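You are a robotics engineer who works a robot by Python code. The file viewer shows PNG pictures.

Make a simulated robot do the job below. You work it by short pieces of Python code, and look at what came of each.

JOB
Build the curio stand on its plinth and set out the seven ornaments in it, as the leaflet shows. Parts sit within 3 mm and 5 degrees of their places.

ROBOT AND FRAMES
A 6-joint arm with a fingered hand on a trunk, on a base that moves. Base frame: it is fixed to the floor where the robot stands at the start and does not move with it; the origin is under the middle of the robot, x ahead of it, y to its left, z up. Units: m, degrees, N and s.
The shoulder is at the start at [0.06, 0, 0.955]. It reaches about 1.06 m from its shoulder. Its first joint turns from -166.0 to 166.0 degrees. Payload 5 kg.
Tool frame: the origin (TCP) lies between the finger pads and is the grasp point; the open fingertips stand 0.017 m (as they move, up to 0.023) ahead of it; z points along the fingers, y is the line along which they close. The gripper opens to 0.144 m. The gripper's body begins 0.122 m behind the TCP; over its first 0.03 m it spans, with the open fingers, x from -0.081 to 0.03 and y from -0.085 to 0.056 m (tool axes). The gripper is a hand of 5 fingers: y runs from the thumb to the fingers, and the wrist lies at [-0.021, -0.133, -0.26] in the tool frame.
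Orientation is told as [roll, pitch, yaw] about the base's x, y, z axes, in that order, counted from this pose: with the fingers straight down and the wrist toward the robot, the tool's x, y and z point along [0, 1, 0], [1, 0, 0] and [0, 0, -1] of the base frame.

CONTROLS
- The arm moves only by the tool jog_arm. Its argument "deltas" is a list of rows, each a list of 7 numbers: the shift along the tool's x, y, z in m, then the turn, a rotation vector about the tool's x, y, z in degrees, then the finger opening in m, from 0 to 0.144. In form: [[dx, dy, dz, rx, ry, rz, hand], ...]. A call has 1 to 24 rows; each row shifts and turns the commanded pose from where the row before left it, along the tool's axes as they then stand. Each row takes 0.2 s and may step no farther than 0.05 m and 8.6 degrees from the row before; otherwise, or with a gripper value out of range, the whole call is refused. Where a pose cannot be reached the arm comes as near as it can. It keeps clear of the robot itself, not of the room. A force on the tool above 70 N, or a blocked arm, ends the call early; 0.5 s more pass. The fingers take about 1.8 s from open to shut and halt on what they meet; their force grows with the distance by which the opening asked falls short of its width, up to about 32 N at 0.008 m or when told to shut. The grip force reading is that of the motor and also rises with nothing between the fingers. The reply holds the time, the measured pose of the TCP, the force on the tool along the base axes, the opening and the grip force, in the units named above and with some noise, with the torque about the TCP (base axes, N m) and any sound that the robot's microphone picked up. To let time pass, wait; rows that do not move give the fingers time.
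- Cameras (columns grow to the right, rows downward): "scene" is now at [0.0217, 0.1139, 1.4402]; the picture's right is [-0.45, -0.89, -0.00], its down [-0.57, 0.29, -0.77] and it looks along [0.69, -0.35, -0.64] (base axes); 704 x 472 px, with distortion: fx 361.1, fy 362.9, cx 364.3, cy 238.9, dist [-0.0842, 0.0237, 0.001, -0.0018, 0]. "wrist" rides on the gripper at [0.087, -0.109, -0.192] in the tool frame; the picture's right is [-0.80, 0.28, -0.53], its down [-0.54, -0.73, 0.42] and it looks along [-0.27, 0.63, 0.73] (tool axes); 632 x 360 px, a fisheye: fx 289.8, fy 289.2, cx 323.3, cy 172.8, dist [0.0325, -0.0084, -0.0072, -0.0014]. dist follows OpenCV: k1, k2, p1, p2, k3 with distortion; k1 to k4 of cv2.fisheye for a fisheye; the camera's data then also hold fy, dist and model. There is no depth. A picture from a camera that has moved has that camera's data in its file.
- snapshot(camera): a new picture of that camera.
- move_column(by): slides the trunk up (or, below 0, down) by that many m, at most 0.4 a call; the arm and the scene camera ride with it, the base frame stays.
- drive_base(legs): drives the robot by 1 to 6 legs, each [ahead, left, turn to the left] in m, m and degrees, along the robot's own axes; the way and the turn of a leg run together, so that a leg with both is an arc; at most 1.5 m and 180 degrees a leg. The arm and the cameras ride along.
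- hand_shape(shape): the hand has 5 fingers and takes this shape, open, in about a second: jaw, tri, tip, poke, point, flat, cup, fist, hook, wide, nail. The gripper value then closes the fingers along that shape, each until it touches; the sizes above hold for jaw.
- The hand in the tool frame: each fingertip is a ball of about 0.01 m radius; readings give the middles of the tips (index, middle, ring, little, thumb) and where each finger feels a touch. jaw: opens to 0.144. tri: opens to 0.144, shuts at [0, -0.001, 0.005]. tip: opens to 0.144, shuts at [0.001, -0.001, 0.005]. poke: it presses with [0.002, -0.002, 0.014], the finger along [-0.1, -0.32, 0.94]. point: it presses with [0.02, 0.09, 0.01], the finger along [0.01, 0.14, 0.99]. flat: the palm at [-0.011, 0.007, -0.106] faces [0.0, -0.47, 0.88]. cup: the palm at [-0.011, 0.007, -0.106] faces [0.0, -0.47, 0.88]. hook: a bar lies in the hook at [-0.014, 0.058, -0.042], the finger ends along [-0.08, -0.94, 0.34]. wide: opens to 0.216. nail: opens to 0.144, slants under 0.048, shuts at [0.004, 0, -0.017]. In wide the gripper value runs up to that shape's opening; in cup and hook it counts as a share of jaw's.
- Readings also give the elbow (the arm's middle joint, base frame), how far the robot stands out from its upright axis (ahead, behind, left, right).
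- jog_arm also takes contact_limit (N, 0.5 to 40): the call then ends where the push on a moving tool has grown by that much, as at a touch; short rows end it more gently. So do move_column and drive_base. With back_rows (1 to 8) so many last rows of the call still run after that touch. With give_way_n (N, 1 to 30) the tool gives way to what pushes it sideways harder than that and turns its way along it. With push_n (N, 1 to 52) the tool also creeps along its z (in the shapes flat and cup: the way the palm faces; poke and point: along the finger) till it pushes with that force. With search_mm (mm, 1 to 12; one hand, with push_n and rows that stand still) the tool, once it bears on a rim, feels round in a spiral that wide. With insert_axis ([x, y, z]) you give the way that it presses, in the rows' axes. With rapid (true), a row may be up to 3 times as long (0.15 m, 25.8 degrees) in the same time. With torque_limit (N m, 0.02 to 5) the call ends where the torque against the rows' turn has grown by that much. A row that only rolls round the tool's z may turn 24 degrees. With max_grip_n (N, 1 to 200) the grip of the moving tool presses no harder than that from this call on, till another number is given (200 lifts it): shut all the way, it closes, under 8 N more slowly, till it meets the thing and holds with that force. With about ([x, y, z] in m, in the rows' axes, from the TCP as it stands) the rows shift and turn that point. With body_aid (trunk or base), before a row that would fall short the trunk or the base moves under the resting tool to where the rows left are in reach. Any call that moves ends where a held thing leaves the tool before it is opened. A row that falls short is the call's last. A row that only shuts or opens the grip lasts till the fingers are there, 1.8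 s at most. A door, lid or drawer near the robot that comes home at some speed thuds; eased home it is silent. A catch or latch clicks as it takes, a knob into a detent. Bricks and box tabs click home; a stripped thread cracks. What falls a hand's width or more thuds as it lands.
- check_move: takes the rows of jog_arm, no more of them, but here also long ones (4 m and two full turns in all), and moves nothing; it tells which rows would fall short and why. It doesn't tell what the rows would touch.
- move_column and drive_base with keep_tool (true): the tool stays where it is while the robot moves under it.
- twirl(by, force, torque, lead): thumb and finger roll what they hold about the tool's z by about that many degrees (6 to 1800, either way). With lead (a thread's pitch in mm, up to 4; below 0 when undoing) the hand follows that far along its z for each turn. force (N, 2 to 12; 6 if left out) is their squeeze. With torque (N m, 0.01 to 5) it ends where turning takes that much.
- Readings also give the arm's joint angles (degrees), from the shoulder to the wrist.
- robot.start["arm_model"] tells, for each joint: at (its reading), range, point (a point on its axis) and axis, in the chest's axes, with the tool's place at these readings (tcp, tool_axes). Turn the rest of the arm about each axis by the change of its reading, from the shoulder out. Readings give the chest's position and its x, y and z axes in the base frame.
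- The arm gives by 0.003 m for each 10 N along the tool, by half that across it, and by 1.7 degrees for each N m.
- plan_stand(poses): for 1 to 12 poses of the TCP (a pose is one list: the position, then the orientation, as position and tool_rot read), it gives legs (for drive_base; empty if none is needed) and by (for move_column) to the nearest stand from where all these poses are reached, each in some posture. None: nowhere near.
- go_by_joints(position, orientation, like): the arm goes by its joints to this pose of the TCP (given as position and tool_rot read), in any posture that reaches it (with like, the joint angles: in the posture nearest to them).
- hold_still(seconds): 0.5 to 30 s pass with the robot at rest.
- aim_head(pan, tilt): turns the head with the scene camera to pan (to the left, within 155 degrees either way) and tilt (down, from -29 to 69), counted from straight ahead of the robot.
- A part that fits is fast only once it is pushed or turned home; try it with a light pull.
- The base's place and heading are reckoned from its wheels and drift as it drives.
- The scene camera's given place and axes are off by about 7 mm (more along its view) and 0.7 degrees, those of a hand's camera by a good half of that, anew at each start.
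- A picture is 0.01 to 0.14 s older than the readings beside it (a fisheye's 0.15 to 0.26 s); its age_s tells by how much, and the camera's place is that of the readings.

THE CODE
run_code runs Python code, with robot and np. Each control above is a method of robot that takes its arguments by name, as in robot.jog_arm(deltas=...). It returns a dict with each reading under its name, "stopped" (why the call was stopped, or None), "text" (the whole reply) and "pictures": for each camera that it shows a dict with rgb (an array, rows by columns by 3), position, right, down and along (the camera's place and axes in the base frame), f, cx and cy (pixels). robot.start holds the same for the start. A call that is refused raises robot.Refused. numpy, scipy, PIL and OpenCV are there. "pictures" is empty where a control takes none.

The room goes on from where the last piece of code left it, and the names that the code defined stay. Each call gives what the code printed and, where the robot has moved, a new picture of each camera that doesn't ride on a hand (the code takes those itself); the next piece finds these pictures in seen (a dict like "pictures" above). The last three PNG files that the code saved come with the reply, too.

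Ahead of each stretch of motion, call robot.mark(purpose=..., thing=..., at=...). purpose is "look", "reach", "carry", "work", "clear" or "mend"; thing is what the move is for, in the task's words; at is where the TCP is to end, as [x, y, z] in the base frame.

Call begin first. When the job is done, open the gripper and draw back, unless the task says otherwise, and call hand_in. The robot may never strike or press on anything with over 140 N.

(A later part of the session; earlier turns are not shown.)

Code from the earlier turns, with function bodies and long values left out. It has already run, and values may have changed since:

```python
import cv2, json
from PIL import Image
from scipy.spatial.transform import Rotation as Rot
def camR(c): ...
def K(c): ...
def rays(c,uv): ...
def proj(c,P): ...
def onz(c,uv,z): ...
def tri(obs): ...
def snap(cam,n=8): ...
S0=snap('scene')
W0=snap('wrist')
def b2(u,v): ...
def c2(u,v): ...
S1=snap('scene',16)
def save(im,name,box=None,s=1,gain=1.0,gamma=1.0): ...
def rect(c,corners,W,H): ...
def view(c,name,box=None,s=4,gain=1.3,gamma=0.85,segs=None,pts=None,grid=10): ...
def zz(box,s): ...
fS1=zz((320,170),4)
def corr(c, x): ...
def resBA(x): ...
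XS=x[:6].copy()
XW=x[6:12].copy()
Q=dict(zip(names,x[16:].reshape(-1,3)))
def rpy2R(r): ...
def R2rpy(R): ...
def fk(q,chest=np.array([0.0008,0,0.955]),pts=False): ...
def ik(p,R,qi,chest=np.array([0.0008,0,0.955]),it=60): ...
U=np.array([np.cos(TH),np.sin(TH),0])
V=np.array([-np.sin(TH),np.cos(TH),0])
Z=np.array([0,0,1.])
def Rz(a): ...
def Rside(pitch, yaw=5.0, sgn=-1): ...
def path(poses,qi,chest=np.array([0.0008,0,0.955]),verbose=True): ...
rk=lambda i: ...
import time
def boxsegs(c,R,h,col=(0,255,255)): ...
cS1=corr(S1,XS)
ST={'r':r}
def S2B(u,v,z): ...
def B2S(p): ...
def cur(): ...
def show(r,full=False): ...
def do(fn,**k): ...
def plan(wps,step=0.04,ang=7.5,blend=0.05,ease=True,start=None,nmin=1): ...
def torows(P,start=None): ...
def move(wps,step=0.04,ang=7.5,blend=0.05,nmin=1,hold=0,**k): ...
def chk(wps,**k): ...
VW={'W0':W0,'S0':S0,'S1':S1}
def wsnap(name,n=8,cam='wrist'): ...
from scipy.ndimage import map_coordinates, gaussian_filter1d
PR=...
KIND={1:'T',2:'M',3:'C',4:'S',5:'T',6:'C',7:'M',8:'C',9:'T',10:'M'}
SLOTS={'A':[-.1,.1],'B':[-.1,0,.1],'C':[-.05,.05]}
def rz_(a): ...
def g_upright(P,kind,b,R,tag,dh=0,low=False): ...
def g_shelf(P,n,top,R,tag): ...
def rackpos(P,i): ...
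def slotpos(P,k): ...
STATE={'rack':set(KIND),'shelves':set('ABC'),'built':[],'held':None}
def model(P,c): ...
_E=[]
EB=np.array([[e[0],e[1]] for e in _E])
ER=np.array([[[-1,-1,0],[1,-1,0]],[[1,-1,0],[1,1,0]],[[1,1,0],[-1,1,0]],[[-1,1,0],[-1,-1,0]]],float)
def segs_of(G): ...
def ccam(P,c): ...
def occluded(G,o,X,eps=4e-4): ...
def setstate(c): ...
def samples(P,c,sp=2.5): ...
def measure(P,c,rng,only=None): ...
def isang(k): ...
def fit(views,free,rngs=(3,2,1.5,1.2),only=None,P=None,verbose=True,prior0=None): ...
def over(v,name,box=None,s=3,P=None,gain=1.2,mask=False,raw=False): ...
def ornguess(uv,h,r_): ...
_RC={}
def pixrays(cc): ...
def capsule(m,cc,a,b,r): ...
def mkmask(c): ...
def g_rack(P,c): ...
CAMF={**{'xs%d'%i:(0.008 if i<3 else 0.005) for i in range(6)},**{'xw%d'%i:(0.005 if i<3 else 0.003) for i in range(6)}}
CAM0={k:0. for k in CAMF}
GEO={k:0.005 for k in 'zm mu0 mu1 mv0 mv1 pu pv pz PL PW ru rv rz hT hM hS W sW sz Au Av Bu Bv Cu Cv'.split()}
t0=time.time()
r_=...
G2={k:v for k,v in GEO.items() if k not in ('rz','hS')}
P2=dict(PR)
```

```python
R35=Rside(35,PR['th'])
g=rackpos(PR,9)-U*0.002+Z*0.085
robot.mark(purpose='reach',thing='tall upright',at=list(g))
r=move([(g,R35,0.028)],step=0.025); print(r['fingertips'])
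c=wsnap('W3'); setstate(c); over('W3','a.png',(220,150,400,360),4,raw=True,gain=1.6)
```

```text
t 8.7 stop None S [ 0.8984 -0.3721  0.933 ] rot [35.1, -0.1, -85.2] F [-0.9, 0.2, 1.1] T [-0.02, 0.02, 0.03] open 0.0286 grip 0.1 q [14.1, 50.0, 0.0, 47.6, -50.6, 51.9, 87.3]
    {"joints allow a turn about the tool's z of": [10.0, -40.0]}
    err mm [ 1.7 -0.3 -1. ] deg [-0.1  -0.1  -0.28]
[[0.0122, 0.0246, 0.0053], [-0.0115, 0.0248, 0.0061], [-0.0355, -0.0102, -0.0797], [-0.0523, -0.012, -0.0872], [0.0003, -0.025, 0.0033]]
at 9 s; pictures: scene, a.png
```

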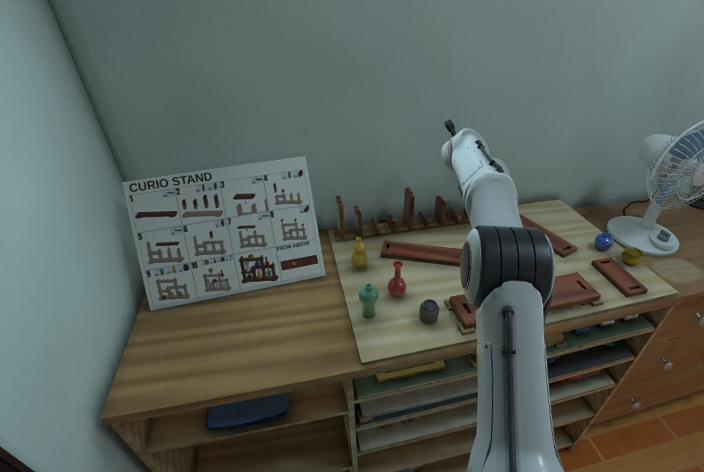

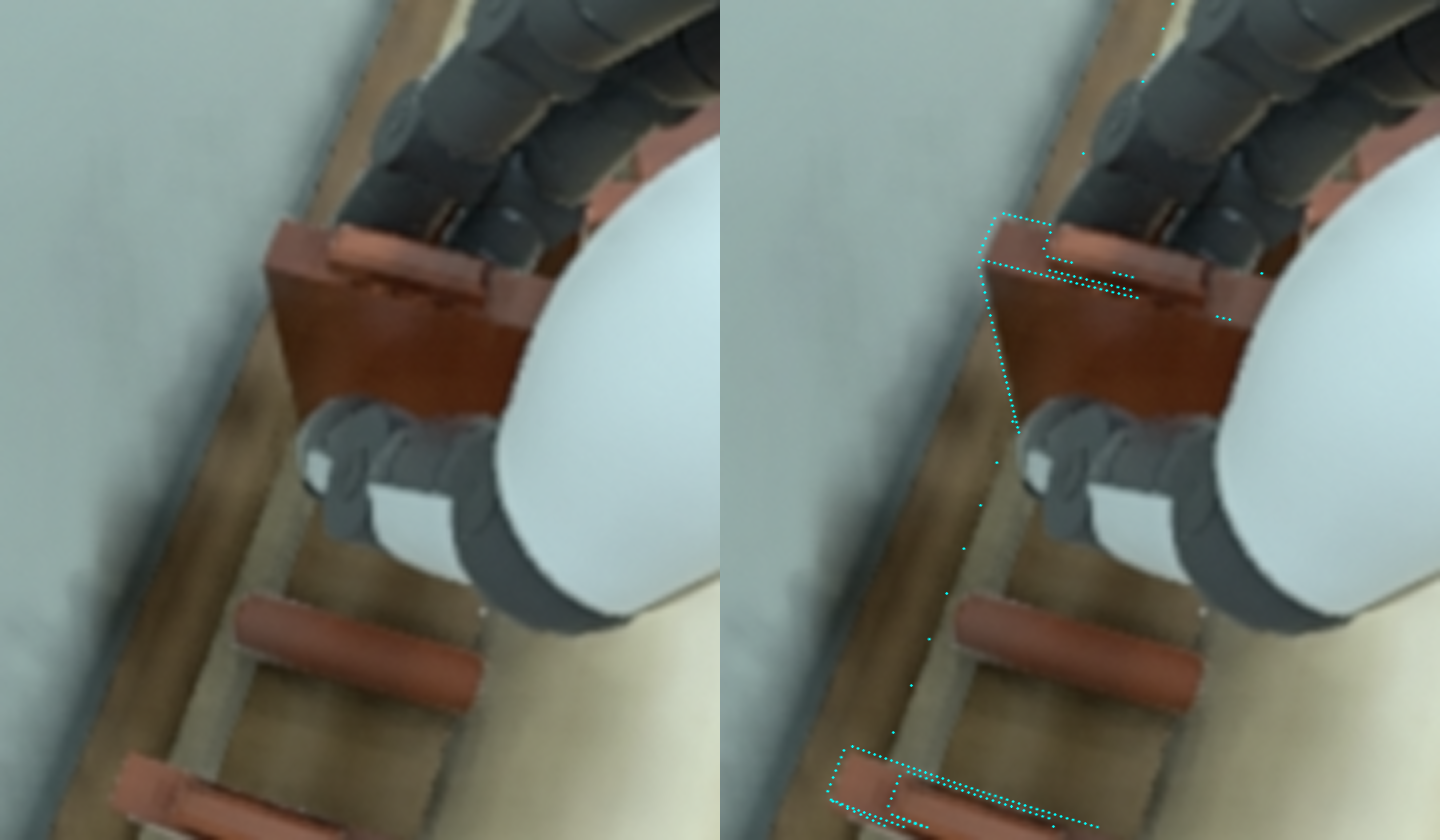

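```python
G2={k:v for k,v in GEO.items() if k not in ('rz','hS')}
fit(['S0','S1','S2','W0','W1','W2','W3'],{**G2,**CAMF},rngs=(2.5,1.5,1.2,1.2),prior0=CAM0)
over('W3','a.png',(220,150,400,360),4,raw=True,gain=1.6)
print(B2S(rackpos(PR,9)),B2S(cur()[0]))
c=VW['W3']; p,R=c['tcp']; print(R.T@(c['position']-p)); c=VW['W2']; p,R=c['tcp']; print(R.T@(c['position']-p)); c=VW['W1']; p,R=c['tcp']; print(R.T@(c['position']-p)); c=VW['W0']; p,R=c['tcp']; print(R.T@(c['position']-p))
for v in ('W0','W1','W2','W3'): c=VW[v]; print(np.degrees(Rot.from_matrix(c['tcp'][1].T@camR(c)).as_rotvec()))
```

```text
S0:811/0.14 S1:919/0.14 S2:379/0.16 W0:700/0.18 W1:772/0.21 W2:206/0.62 W3:167/0.39
zm 839.9±0.5, mu0 467.6±0.3, mu1 938.4±0.5, mv0 62.2±0.4, mv1 -737.8±0.6, pu 532.6±0.3, pv -337.4±0.3, pz 864.0±0.5, PL 343.6±0.4, PW 83.2±0.3, ru 897.6±0.6, rv 28.5±0.3, hT 109.6±0.4, hM 69.9±0.4, W 54.5±0.2, sW 59.2±0.2, sz 854.1±0.4, Au 756.3±0.4, Av -172.0±0.3, Bu 772.0±0.3, Bv -529.3±0.3, Cu 549.8±0.3, Cv -620.8±0.4, PT 15.7±0.5, SL 30.9±0.4, SW 8.5±0.2, T 11.4±0.1, TL 29.0±0.6, TW 8.3±0.2, TH 4.8±0.3, sT 13.0±0.2, sE 13.9±0.1, th 5.09±0.05, pyaw 0.05±0.08, ryaw 0.01±0.08, Ayaw -24.19±0.11, Byaw -72.61±0.12, Cyaw -90.82±0.29, xs0 7.2±0.8, xs1 -14.2±0.7, xs2 8.1±0.4, xs3 -0.7±0.8, xs4 4.2±0.9, xs5 -0.5±0.4, xw0 -3.6±0.6, xw1 4.5±0.5, xw2 -0.9±0.4, xw3 -1.8±0.3, xw4 -1.7±0.4, xw5 0.3±0.4
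[ 0.8984 -0.3715  0.849 ] [ 0.8984 -0.3721  0.933 ]
[ 0.0877 -0.1119 -0.1938]
[ 0.0883 -0.1101 -0.1925]
[ 0.0876 -0.1092 -0.1933]
[ 0.0875 -0.1063 -0.1937]
[-35.1051  45.9473 142.3023]
[-34.8858  46.055  142.238 ]
[-35.2084  45.7017 142.2805]
[-34.8673  45.9874 142.0797]
at 9 s; pictures: a.png
```

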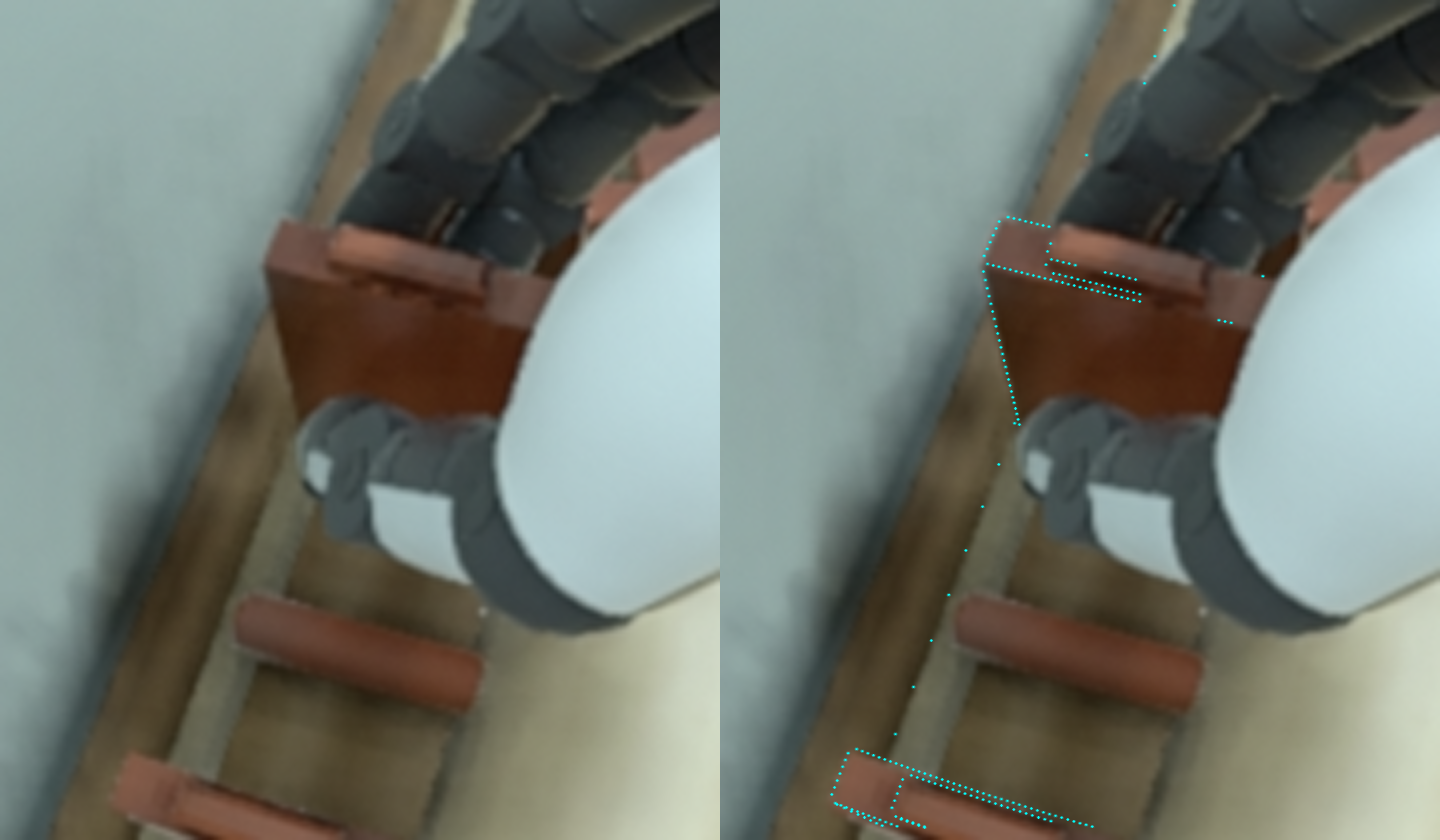

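```python
r=do(robot.hold_still,seconds=0.5); print(r['position'],r['fingertips'])
for i in range(3):
    c=robot.snapshot(camera='wrist')['pictures']['wrist']; print(c['position'],c['along'],c['right'])
print(VW['W3']['position'])
ims=[]
tc=VW['W1']['tcp'][1].T@(VW['W1']['position']-VW['W1']['tcp'][0]); Rc=VW['W1']['tcp'][1].T@camR(VW['W1'])
for v in ('W0','W1','W2','W3'):
    c=VW[v]; p,R=c['tcp']; box=(255,135,385,355); s=3
    im=np.uint8(np.clip(cv2.resize(c['rgb'][box[1]:box[3],box[0]:box[2]],None,fx=s,fy=s,interpolation=cv2.INTER_CUBIC)*1.5,0,255)).copy()
    c2_=dict(c); c2_['position']=p+R@tc; c2_['right'],c2_['down'],c2_['along']=(R@Rc).T
    for cc,col in ((ccam(PR,c),(0,255,255)),(ccam(PR,c2_),(255,0,255))):
        for t in np.array(c['r']['fingertips'])[[0,1,4]]:
            X=p+R@t; d=X-cc['position']; a=np.cross(d,Z); a/=np.linalg.norm(a); b=np.cross(d,a); b/=np.linalg.norm(b)
            q=proj(cc,[X+0.0095*(a*np.cos(w)+b*np.sin(w)) for w in np.linspace(0,6.283,30)]); q=(q-box[:2]+.5)*s-.5
            for k in q: cv2.circle(im,tuple(np.int32(k*16)),10,col,-1,cv2.LINE_AA,4)
    ims.append(im)
    pf,Rf=fk(c['r']['joint angles'],np.zeros(3)); Rch=np.array(c['r']['chest axes']).T; pf=Rch@pf+c['r']['chest position']; Rf=Rch@Rf
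    print(v,'fk-reading',R.T@(pf-p),'cam in fk',Rf.T@(c['position']-pf),np.degrees(Rot.from_matrix(Rf.T@camR(c)).as_rotvec()))
Image.fromarray(np.concatenate(ims,1)).save('a.png')
```

```text
t 9.2 stop None S [ 0.8987 -0.3722  0.9327] rot [35.1, -0.1, -85.2] F [-0.2, -0.9, 0.0] T [-0.01, 0.04, 0.01] open 0.0288 grip 0.0 q [14.1, 50.1, 0.0, 47.5, -50.7, 52.0, 87.3]
    {'mean force': [-0.22, -0.03, 0.39], 'touch': [None, [-0.0167, 0.0508, -0.0007], None, None, None]}
[0.9277, -0.2925, 0.9327] [[0.0122, 0.0246, 0.0053], [-0.0125, 0.0238, 0.0053], [-0.0355, -0.0102, -0.0797], [-0.0523, -0.012, -0.0872], [0.0003, -0.025, 0.0033]]
[ 0.8788 -0.1839  1.1414] [ 0.256  -0.6104 -0.7496] [-0.9307 -0.3652 -0.0205]
[ 0.8788 -0.1839  1.1414] [ 0.256  -0.6104 -0.7496] [-0.9307 -0.3652 -0.0205]
[ 0.8788 -0.1839  1.1414] [ 0.256  -0.6104 -0.7496] [-0.9307 -0.3652 -0.0205]
[ 0.8784 -0.1839  1.1418]
W0 fk-reading [ 0.0016  0.0018 -0.002 ] cam in fk [ 0.0855 -0.1081 -0.1919] [-34.9687  45.9298 142.3295]
W1 fk-reading [ 0.0014 -0.0004 -0.0013] cam in fk [ 0.0866 -0.1083 -0.1921] [-34.9613  45.9091 142.3639]
W2 fk-reading [-0.0001 -0.0014 -0.0002] cam in fk [ 0.0881 -0.1086 -0.1926] [-35.091   45.6805 142.324 ]
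W3 fk-reading [ 0.0005 -0.0014 -0.0016] cam in fk [ 0.0876 -0.11   -0.1922] [-34.9806  45.8877 142.2244]
at 9 s; pictures: scene, a.png
```

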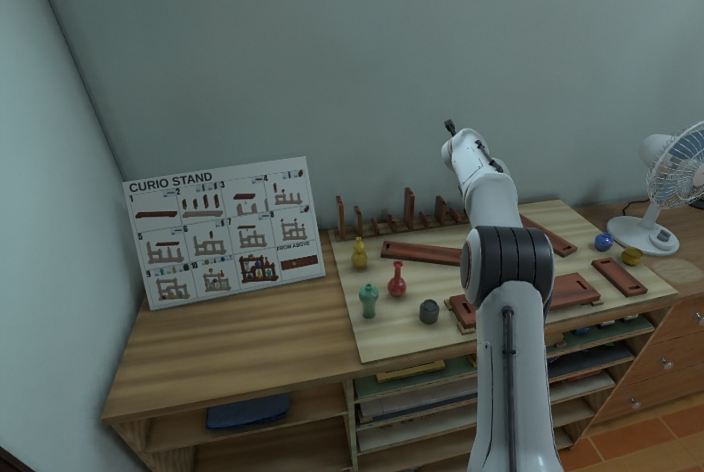

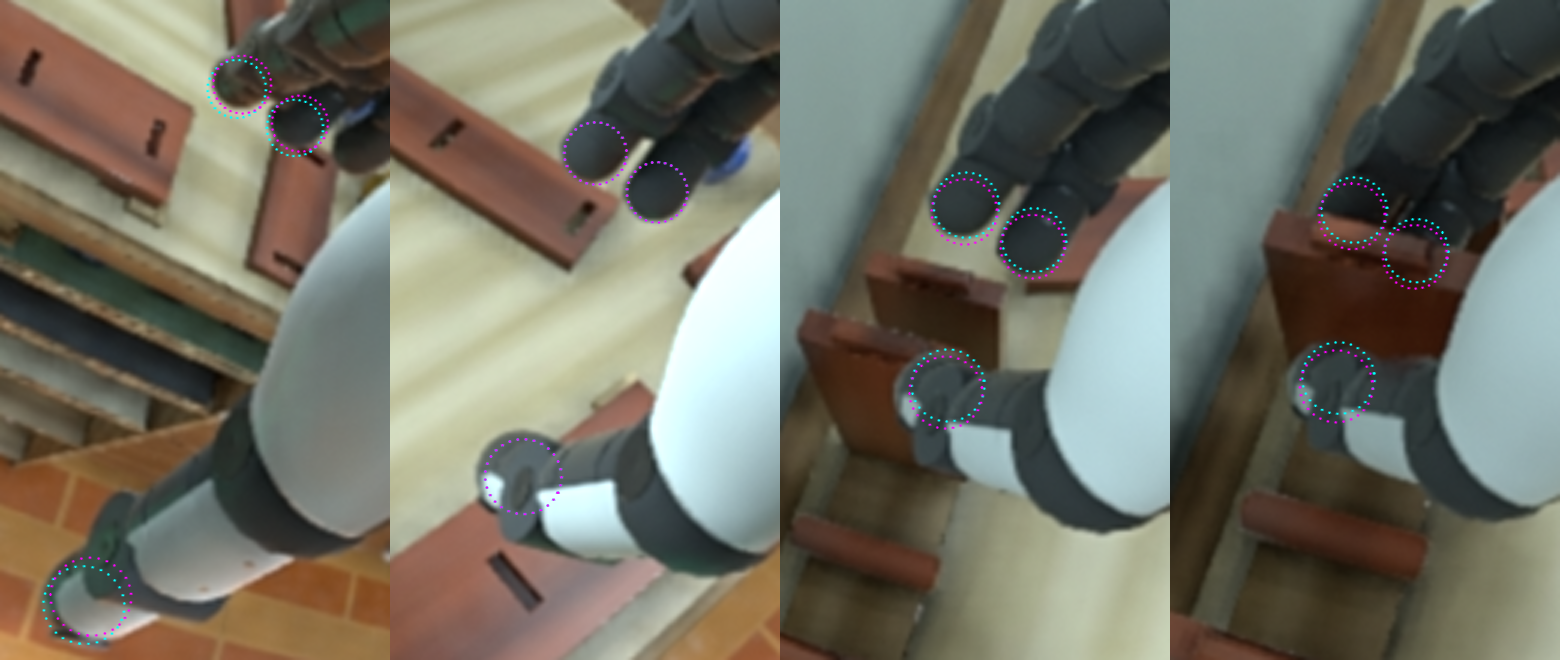

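```python
TC=np.array([0.087,-0.109,-0.192]); RC=Rot.from_rotvec(np.radians([-34.98,45.9,142.28])).as_matrix()
for v in ('W0','W1','W2','W3'):
    c=VW[v]; p,R=c['tcp']
    d=dict(c); d['position']=p+R@TC; d['right'],d['down'],d['along']=(R@RC).T; VW[v+'r']=d
    pf,Rf=fk(c['r']['joint angles'],np.zeros(3)); Rch=np.array(c['r']['chest axes']).T; pf=Rch@pf+c['r']['chest position']; Rf=Rch@Rf
    d=dict(c); d['position']=pf+Rf@TC; d['right'],d['down'],d['along']=(Rf@RC).T; VW[v+'f']=d
for sfx in ('','r','f'):
    P2=dict(PR); print('==',sfx)
    fit(['S0','S1','S2']+['W%d'%i+sfx for i in range(4)],{**G2,**CAMF},rngs=(4,3,3,2.5,2,1.5,1.2,1.2),prior0=CAM0,P=P2)
```

```text
== 
S0:811/0.14 S1:918/0.14 S2:379/0.16 W0:700/0.18 W1:771/0.21 W2:205/0.61 W3:167/0.38
zm 839.9±0.5, mu0 467.6±0.3, mu1 938.4±0.5, mv0 62.3±0.4, mv1 -737.8±0.6, pu 532.6±0.3, pv -337.4±0.3, pz 864.0±0.5, PL 343.6±0.4, PW 83.2±0.3, ru 897.6±0.6, rv 28.5±0.3, hT 109.6±0.4, hM 69.9±0.4, W 54.5±0.2, sW 59.2±0.2, sz 854.0±0.4, Au 756.3±0.4, Av -172.0±0.3, Bu 772.0±0.3, Bv -529.4±0.3, Cu 549.8±0.3, Cv -620.8±0.4, PT 15.7±0.5, SL 30.9±0.4, SW 8.5±0.2, T 11.4±0.1, TL 29.0±0.6, TW 8.3±0.2, TH 4.8±0.3, sT 13.0±0.2, sE 13.9±0.1, th 5.09±0.05, pyaw 0.05±0.08, ryaw 0.02±0.08, Ayaw -24.19±0.11, Byaw -72.61±0.12, Cyaw -90.82±0.29, xs0 7.2±0.8, xs1 -14.2±0.7, xs2 8.1±0.4, xs3 -0.7±0.8, xs4 4.2±0.9, xs5 -0.5±0.4, xw0 -3.6±0.6, xw1 4.5±0.5, xw2 -0.9±0.4, xw3 -1.8±0.3, xw4 -1.7±0.4, xw5 0.3±0.4
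== r
S0:813/0.15 S1:917/0.15 S2:380/0.15 W0r:700/0.20 W1r:762/0.25 W2r:186/0.80 W3r:170/0.65
zm 840.0±0.5, mu0 465.7±0.3, mu1 935.8±0.5, mv0 60.7±0.4, mv1 -738.6±0.6, pu 530.7±0.3, pv -338.5±0.3, pz 864.1±0.5, PL 343.6±0.4, PW 83.3±0.3, ru 897.0±0.6, rv 26.2±0.3, hT 109.5±0.4, hM 69.7±0.4, W 54.2±0.2, sW 59.2±0.2, sz 853.8±0.4, Au 755.3±0.4, Av -173.7±0.3, Bu 769.4±0.3, Bv -531.2±0.3, Cu 547.3±0.3, Cv -622.4±0.4, PT 15.7±0.5, SL 30.9±0.4, SW 8.4±0.2, T 11.4±0.1, TL 29.4±0.6, TW 8.6±0.2, TH 4.9±0.3, sT 13.0±0.2, sE 13.9±0.1, th 4.94±0.05, pyaw 0.02±0.08, ryaw -0.01±0.08, Ayaw -24.39±0.11, Byaw -72.87±0.12, Cyaw -90.91±0.30, xs0 6.4±0.8, xs1 -11.9±0.7, xs2 9.9±0.4, xs3 -0.7±0.8, xs4 3.8±0.9, xs5 -0.9±0.4, xw0 -4.8±0.6, xw1 7.1±0.5, xw2 1.8±0.5, xw3 -0.4±0.3, xw4 -2.8±0.4, xw5 -0.9±0.4
== f
S0:812/0.14 S1:919/0.14 S2:384/0.15 W0f:703/0.18 W1f:769/0.22 W2f:203/0.46 W3f:188/0.47
zm 839.7±0.5, mu0 467.0±0.3, mu1 937.8±0.5, mv0 62.3±0.4, mv1 -737.7±0.6, pu 531.9±0.3, pv -337.0±0.3, pz 864.0±0.5, PL 343.6±0.4, PW 83.3±0.3, ru 896.7±0.6, rv 28.5±0.3, hT 109.8±0.4, hM 70.0±0.4, W 54.1±0.2, sW 59.2±0.2, sz 853.8±0.4, Au 755.9±0.4, Av -171.9±0.3, Bu 771.3±0.3, Bv -529.4±0.3, Cu 549.1±0.3, Cv -620.7±0.4, PT 15.7±0.5, SL 30.9±0.4, SW 8.5±0.2, T 11.3±0.1, TL 29.4±0.7, TW 7.5±0.2, TH 5.1±0.3, sT 13.0±0.2, sE 13.9±0.1, th 5.05±0.05, pyaw 0.05±0.08, ryaw 0.04±0.08, Ayaw -24.23±0.11, Byaw -72.65±0.12, Cyaw -90.85±0.30, xs0 7.2±0.8, xs1 -13.2±0.7, xs2 8.4±0.4, xs3 -1.6±0.8, xs4 4.6±0.9, xs5 -0.5±0.4, xw0 -4.8±0.6, xw1 6.0±0.5, xw2 0.5±0.4, xw3 -1.7±0.3, xw4 -1.9±0.4, xw5 0.3±0.4
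at 9 s; pictures: none, as the robot has not moved
```

```python
for k in list(VW):
    if k[-1] in 'rf': del VW[k]
TC=np.array([0.0872,-0.109,-0.1925])
def vcam(P,c):
    n=c['name']
    return corr(c,np.array([P[n+'_%d'%i] for i in range(6)])) if n+'_0' in P else c
def ccam(P,c):
    k='xw' if c['model']=='fisheye' else 'xs'; return corr(vcam(P,c),np.array([P[k+str(i)] for i in range(6)]))
def hand(P,c):
    d=vcam(P,c); R=camR(d)@RC.T; return d['position']-R@TC,R
def regview(n):
    VW[n]['name']=n
    for i in range(6): PR[n+'_%d'%i]=0.; CAM0[n+'_%d'%i]=0.
def VF(views,k=1): return {n+'_%d'%i:k*(0.002 if i<3 else 0.0008) for n in views for i in range(6)}
for n in VW: regview(n)
def wsnap(name,n=6,cam='wrist'):
    c=snap(cam,n); c['tcp']=cur(); c['r']={k:v for k,v in ST['r'].items() if k!='pictures'}; VW[name]=c; regview(name)
    if cam=='wrist': c['read']=c['tcp']; c['tcp']=hand(PR,c)
    setstate(c); return c
for n in ('W0','W1','W2','W3'): c=VW[n]; c['read']=c['tcp']; c['tcp']=hand(PR,c); c['mask']=mkmask(c)
allv=['S0','S1','S2','W0','W1','W2','W3']
fit(allv,{**G2,**CAMF,**VF(allv[3:])},rngs=(2,1.5,1.2,1.2),prior0=CAM0)
p,R=hand(PR,VW['W3']); print(B2S(p),R2rpy(R),B2S(rackpos(PR,9)))
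```

```text
S0:811/0.14 S1:917/0.14 S2:383/0.16 W0:710/0.18 W1:773/0.20 W2:216/0.24 W3:186/0.22
zm 840.1±0.5, mu0 467.9±0.6, mu1 938.5±0.7, mv0 62.6±0.6, mv1 -737.4±0.9, pu 533.0±0.5, pv -337.3±0.6, pz 864.0±0.5, PL 343.6±0.4, PW 83.4±0.3, ru 897.9±0.7, rv 28.8±0.7, hT 109.9±0.4, hM 69.9±0.4, W 54.9±0.3, sW 59.3±0.2, sz 854.1±0.4, Au 756.7±0.5, Av -171.7±0.7, Bu 772.5±0.7, Bv -529.0±0.7, Cu 550.4±0.7, Cv -620.8±0.7, PT 15.7±0.5, SL 30.9±0.4, SW 8.4±0.2, T 11.2±0.1, TL 29.5±0.7, TW 7.6±0.2, TH 5.1±0.3, sT 12.9±0.2, sE 13.9±0.1, th 5.16±0.06, pyaw 0.02±0.08, ryaw -0.06±0.09, Ayaw -24.14±0.12, Byaw -72.44±0.13, Cyaw -90.79±0.28, xs0 7.2±0.8, xs1 -14.8±1.0, xs2 7.8±0.5, xs3 -0.5±0.9, xs4 4.0±0.9, xs5 -0.5±0.5, xw0 -3.3±1.3, xw1 4.1±1.3, xw2 -1.8±1.3, xw3 -2.1±0.7, xw4 -1.6±0.7, xw5 0.9±0.6, W0_0 0.5±1.4, W0_1 0.6±1.3, W0_2 0.9±1.2, W0_3 0.2±0.7, W0_4 0.1±0.7, W0_5 -0.6±0.6, W1_0 -0.1±1.3, W1_1 -0.5±1.3, W1_2 0.3±1.2, W1_3 -0.1±0.6, W1_4 -0.4±0.6, W1_5 -0.2±0.5, W2_0 -0.8±1.4, W2_1 0.1±1.5, W2_2 -0.6±1.6, W2_3 0.3±0.6, W2_4 0.7±0.6, W2_5 0.4±0.5, W3_0 -0.1±1.5, W3_1 0.5±1.3, W3_2 -0.8±1.3, W3_3 -0.5±0.6, W3_4 -0.5±0.6, W3_5 0.4±0.5
[ 0.8988 -0.3702  0.9346] [ 35.0587  -0.2702 -85.0354] [ 0.8985 -0.3712  0.849 ]
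at 9 s; pictures: none, as the robot has not moved
```

```python
def rel(d,o=None,dR=None,**k):
    p,R=cur(); return move([(p+S2B(*d),R if dR is None else dR@R,o)],**k)
r=rel((-0.001,-0.001,0.0005),0.0,hold=3,max_grip_n=18); print(r['fingertips'])
c=wsnap('W4'); over('W4','a.png',(220,150,400,360),4,raw=True,gain=1.6)
```

```text
t 10.4 stop None S [ 0.8975 -0.373   0.9357] rot [35.1, -0.1, -85.2] F [-1.1, 0.8, 0.6] T [0.02, 0.0, 0.01] open 0.0068 grip 15.0 q [14.2, 49.9, 0.0, 47.8, -50.6, 51.8, 87.2]
    {'mean force': [-0.18, -0.11, 0.45], 'touch': [[0.0113, 0.0008, 0.0065], None, None, None, [0.0007, -0.0106, 0.0032]], "joints allow a turn about the tool's z of": [10.0, -40.0]}
    err mm [-0.2  0.2  2.5] deg [0. 0. 0.]
[[0.0129, 0.0106, 0.0073], [-0.0122, 0.0119, 0.0049], [-0.0355, -0.0102, -0.0797], [-0.0523, -0.012, -0.0872], [-0.0003, -0.0199, 0.0043]]
at 10 s; pictures: scene, a.png
```

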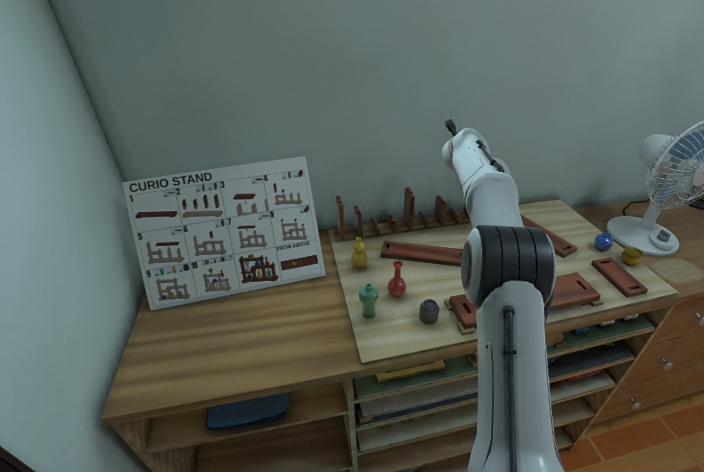

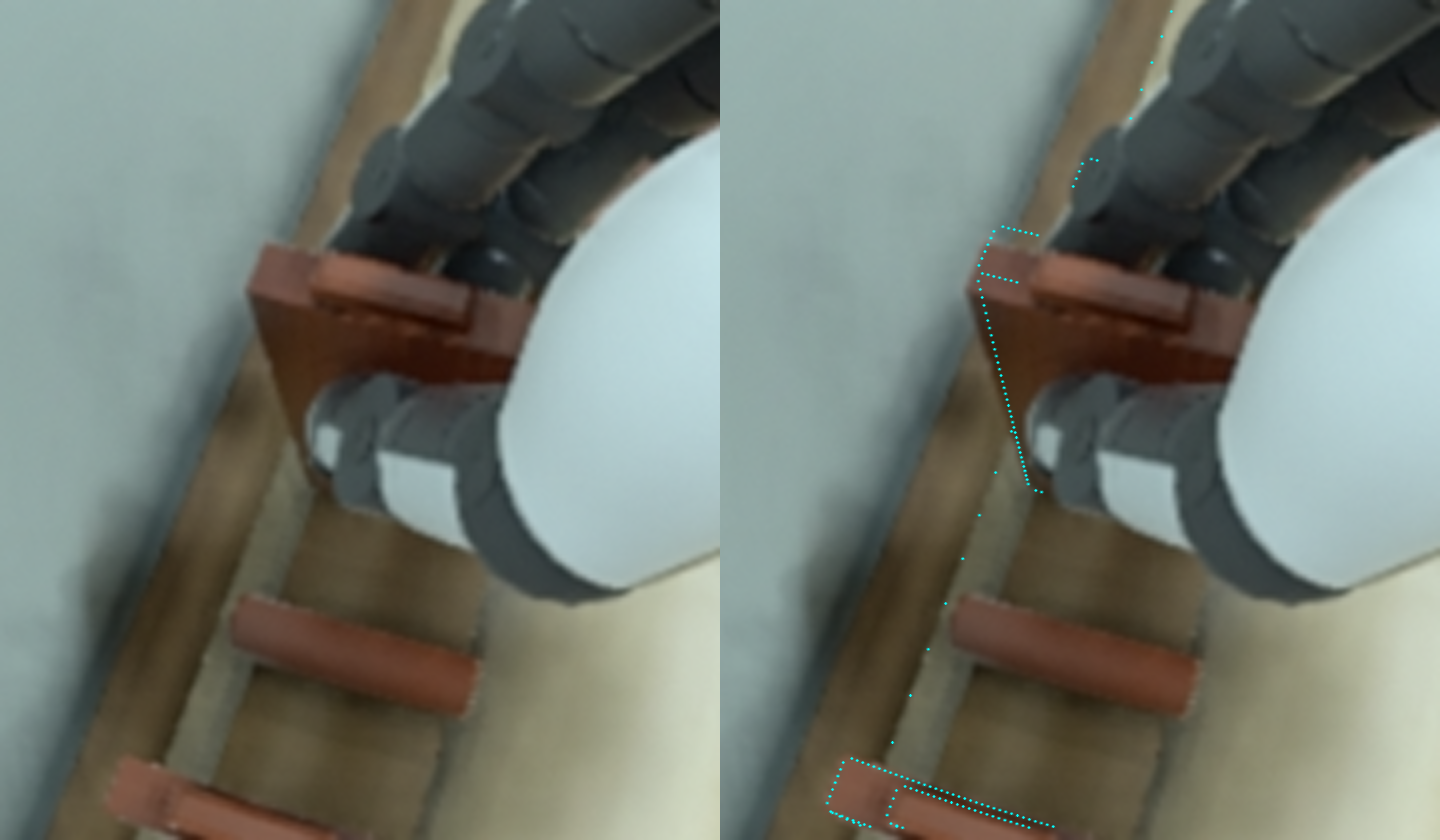

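```python
def tp():
    # true hand pose from the hand camera's place
    c=robot.snapshot(camera='wrist')['pictures']['wrist']; R=camR(c)@RC.T; return c['position']-R@TC,R
def goto(wps,**k):
    # waypoints in true coordinates
    p,R=cur(); pt,Rt=tp()
    return move([(np.array(w[0])-pt+p,None if w[1] is None else w[1]@Rt.T@R,w[2]) for w in wps],**k)
R35=Rside(35,PR['th'])
pt,Rt=tp(); print(B2S(pt))
h4=slotpos(PR,4)+Z*(0.088+0.028)-V*0.003
robot.mark(purpose='carry',thing='tall upright',at=list(slotpos(PR,4)+Z*0.088))
r=goto([(pt+Z*0.012,None,None)],step=0.006); print(r['fingertips'])
r=goto([(pt+Z*0.06,None,None),(h4+Z*0.025+U*0.05,R35,None),(h4,R35,None)],blend=0.03); print(r['fingertips'])
STATE['rack'].discard(9)
c=wsnap('W5'); view(c,'a.png',(150,100,450,360),4,grid=0); c=wsnap('S5',cam='scene'); view(c,'b.png',(440,150,704,350),5,grid=0)
```

```text
[ 0.8978 -0.371   0.9362]
t 11.6 stop None S [ 0.8985 -0.3729  0.9457] rot [35.1, -0.1, -85.2] F [1.4, -0.7, -0.4] T [0.01, 0.03, 0.0] open 0.0061 grip 18.0 q [14.2, 50.0, 0.0, 46.0, -50.0, 53.5, 85.3]
    {'touch': [[0.0118, 0.0037, 0.0056], [-0.0126, 0.0042, 0.0051], None, None, [0.0005, -0.0081, 0.0039]], "joints allow a turn about the tool's z of": [10.0, -40.0]}
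    err mm [ 1.   0.1 -2. ] deg [0. 0. 0.]
[[0.0121, 0.0109, 0.0063], [-0.0131, 0.0113, 0.0053], [-0.0354, -0.008, -0.0917], [-0.0521, -0.0074, -0.0999], [-0.0002, -0.0169, 0.0039]]
t 14.5 stop None S [ 0.5332 -0.4918  0.9786] rot [35.3, 0.2, -85.0] F [-0.3, 0.1, -0.8] T [0.0, 0.05, -0.02] open 0.0059 grip 18.3 q [44.2, 5.6, 0.0, 107.2, -13.2, 21.2, 54.0]
    {'touch': [[0.0111, 0.0039, 0.006], [-0.0131, 0.0039, 0.0057], None, None, [-0.0007, -0.0085, 0.0042]], "joints allow a turn about the tool's z of": [200.0, 0.0]}
    err mm [-0.8 -1.5 -0.4] deg [ 0.05 -0.28 -0.05]
[[0.0121, 0.0109, 0.0063], [-0.0131, 0.0113, 0.0053], [-0.0362, -0.0058, -0.0929], [-0.0521, -0.0074, -0.0999], [0.0, -0.0157, 0.0044]]
at 14 s; pictures: scene, a.png, b.png
```

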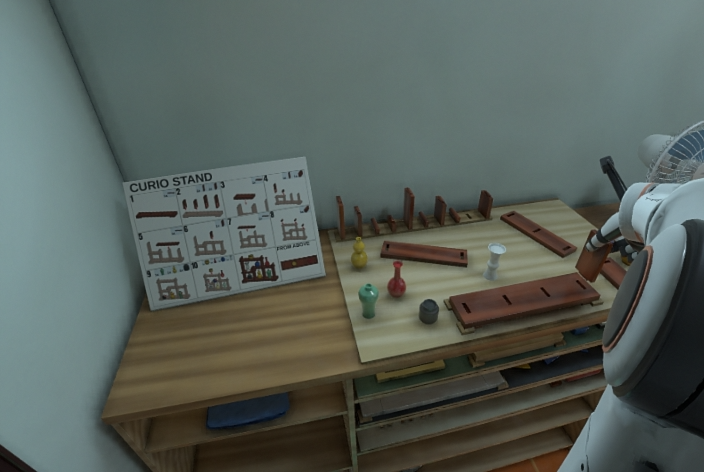

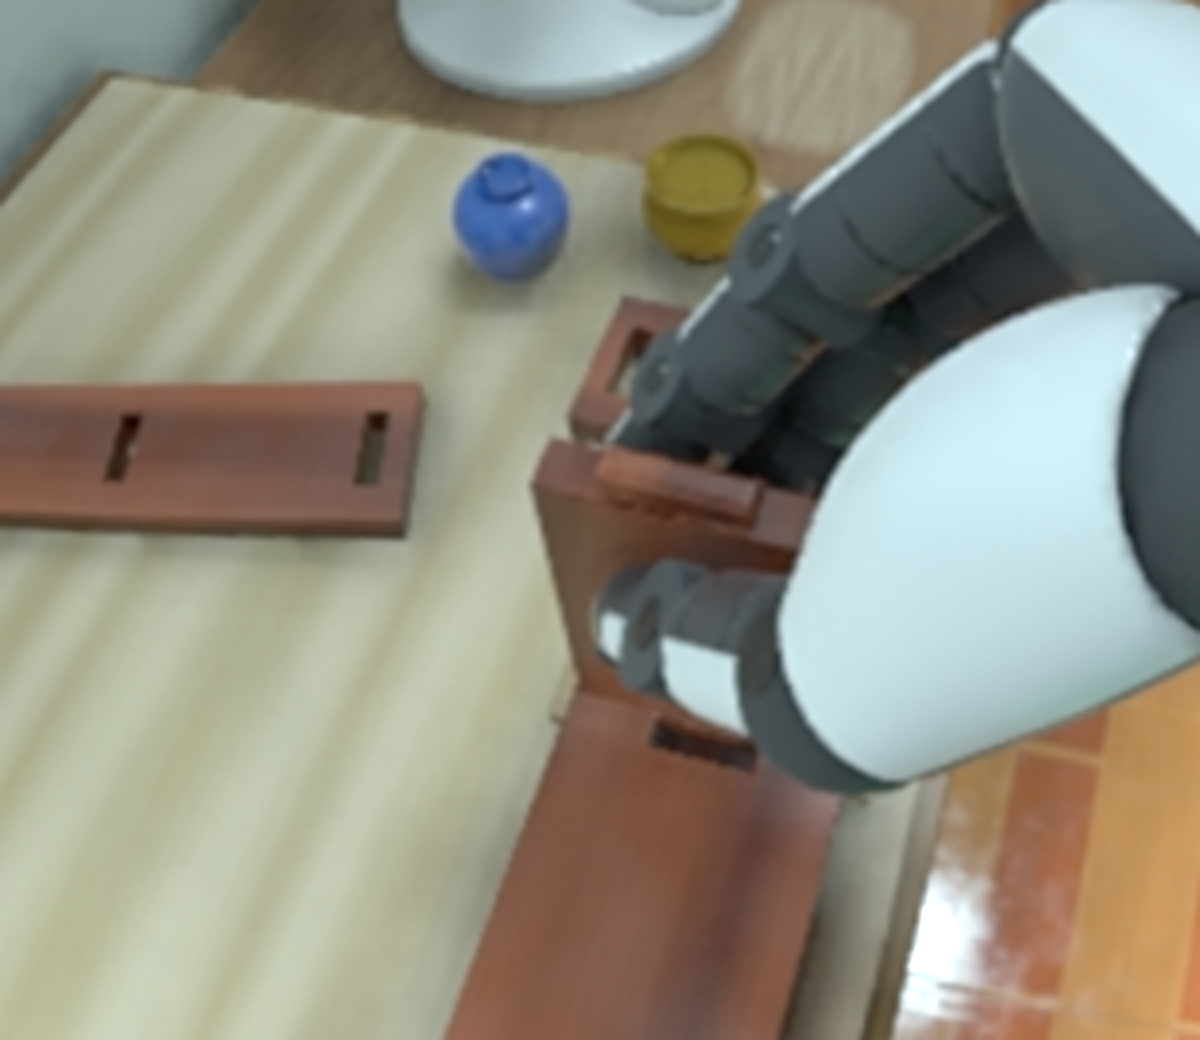

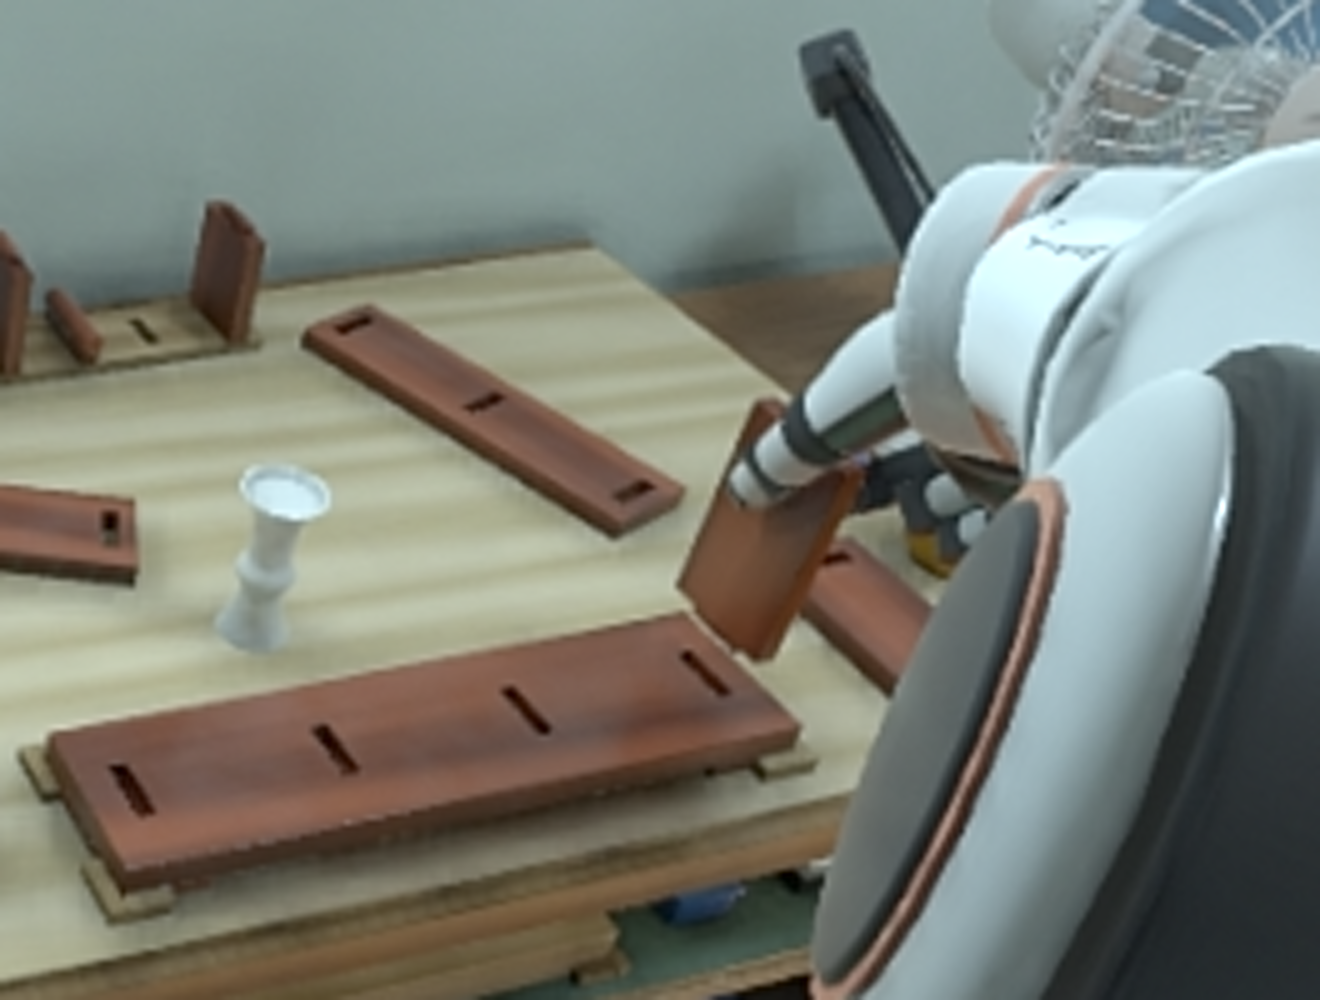

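```python
def mkmask_scene(c):
    m=np.zeros(c['rgb'].shape[:2],np.uint8); cc=ccam(PR,c); p,R=c['tcp']; tips=np.array(c['r']['fingertips'])
    _,_,L,AX=fk(c['r']['joint angles'],np.array(c['r']['chest position']),True); ax=AX[3]; w=p+R@np.array([-.015,-.085,-.185])
    off=((L[3]-L[1])@ax)*ax
    capsule(m,cc,L[1],L[3]-off,.045); capsule(m,cc,L[3]-ax*.005,L[3]+ax*.005,.062)
    capsule(m,cc,L[3],L[4],.045); capsule(m,cc,L[4],L[5],.043); capsule(m,cc,L[5],L[6],.045); capsule(m,cc,L[6],w,.045)
    capsule(m,cc,w,p+R@np.array([-.02,.0,-.12]),.042)
    for i in range(4):
        k=np.array([tips[i,0],tips[i,1]*.55+.036,-.035]) if tips[i,2]>-.04 else np.array([tips[i,0],.03,-.075])
        capsule(m,cc,p+R@tips[i],p+R@k,.0105); capsule(m,cc,p+R@k,p+R@np.array([tips[i,0],.04,-.10]),.013)
    t=tips[4]; k=np.array([0.002,t[1]*.6-.042,-.065]); capsule(m,cc,p+R@t,p+R@k,.012); capsule(m,cc,p+R@k,p+R@np.array([0,-.06,-.13]),.02)
    for n,(b,h,r_) in c['state'].get('orn',{}).items(): capsule(m,cc,b+Z*r_*.5,b+Z*(h-r_*.5),r_)
    m[:3]=m[-3:]=1; m[:,:3]=m[:,-3:]=1
    return m
def setstate(c):
    c['state']={k:(v.copy() if hasattr(v,'copy') else v) for k,v in STATE.items()}; c['mask']=mkmask(c) if c['model']=='fisheye' else mkmask_scene(c)
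HELD={}
def hold(name,geom,b,Rb,handpose):
    # b,Rb: world pose of the part when the hand is at handpose
    p,R=handpose; HELD[name]=(R.T@(b-p),R.T@Rb)
    for k in ('x','y','z','u_a','v_a','z_a'): PR[name+k]=0.
    def f(P,c):
        b,Rb=heldpose(P,name,hand(P,VW[c.get('hv',c['name'])])); return geom(P,b,Rb)
    STATE['held']=f; STATE['hname']=name
def heldpose(P,name,hp):
    p,R=hp; t,Rr=HELD[name]; Rb=R@Rr; dR=Rot.from_rotvec(np.radians([P[name+'u_a'],P[name+'v_a'],P[name+'z_a']])).as_matrix()
    return p+Rb@(dR@(Rr.T@t)+np.array([P[name+'x'],P[name+'y'],P[name+'z']])),Rb@dR
def HF(name,t=0.003,a=2.5): return {**{name+k:t for k in 'xyz'},**{name+k:a for k in ('u_a','v_a','z_a')}}
def tilt(R): return np.round(np.degrees(Rot.from_matrix(rz_(PR['th']).T@R).as_rotvec()),2)
hold('h9',lambda P,b,R:g_upright(P,'T',b,R,'held',low=True),rackpos(PR,9),rz_(PR['th']),hand(PR,VW['W4']))
VW['S5']['hv']='W5'; setstate(VW['W5']); setstate(VW['S5'])
PR['h9y']=0.002
over('W5','a.png',(250,190,400,330),5,raw=True,gain=1.3,mask=True); over('S5','b.png',(540,200,640,310),7,raw=True,mask=True); over('S5','c.png',None,2,mask=True)
```

```text
at 14 s; pictures: a.png, b.png, c.png
```

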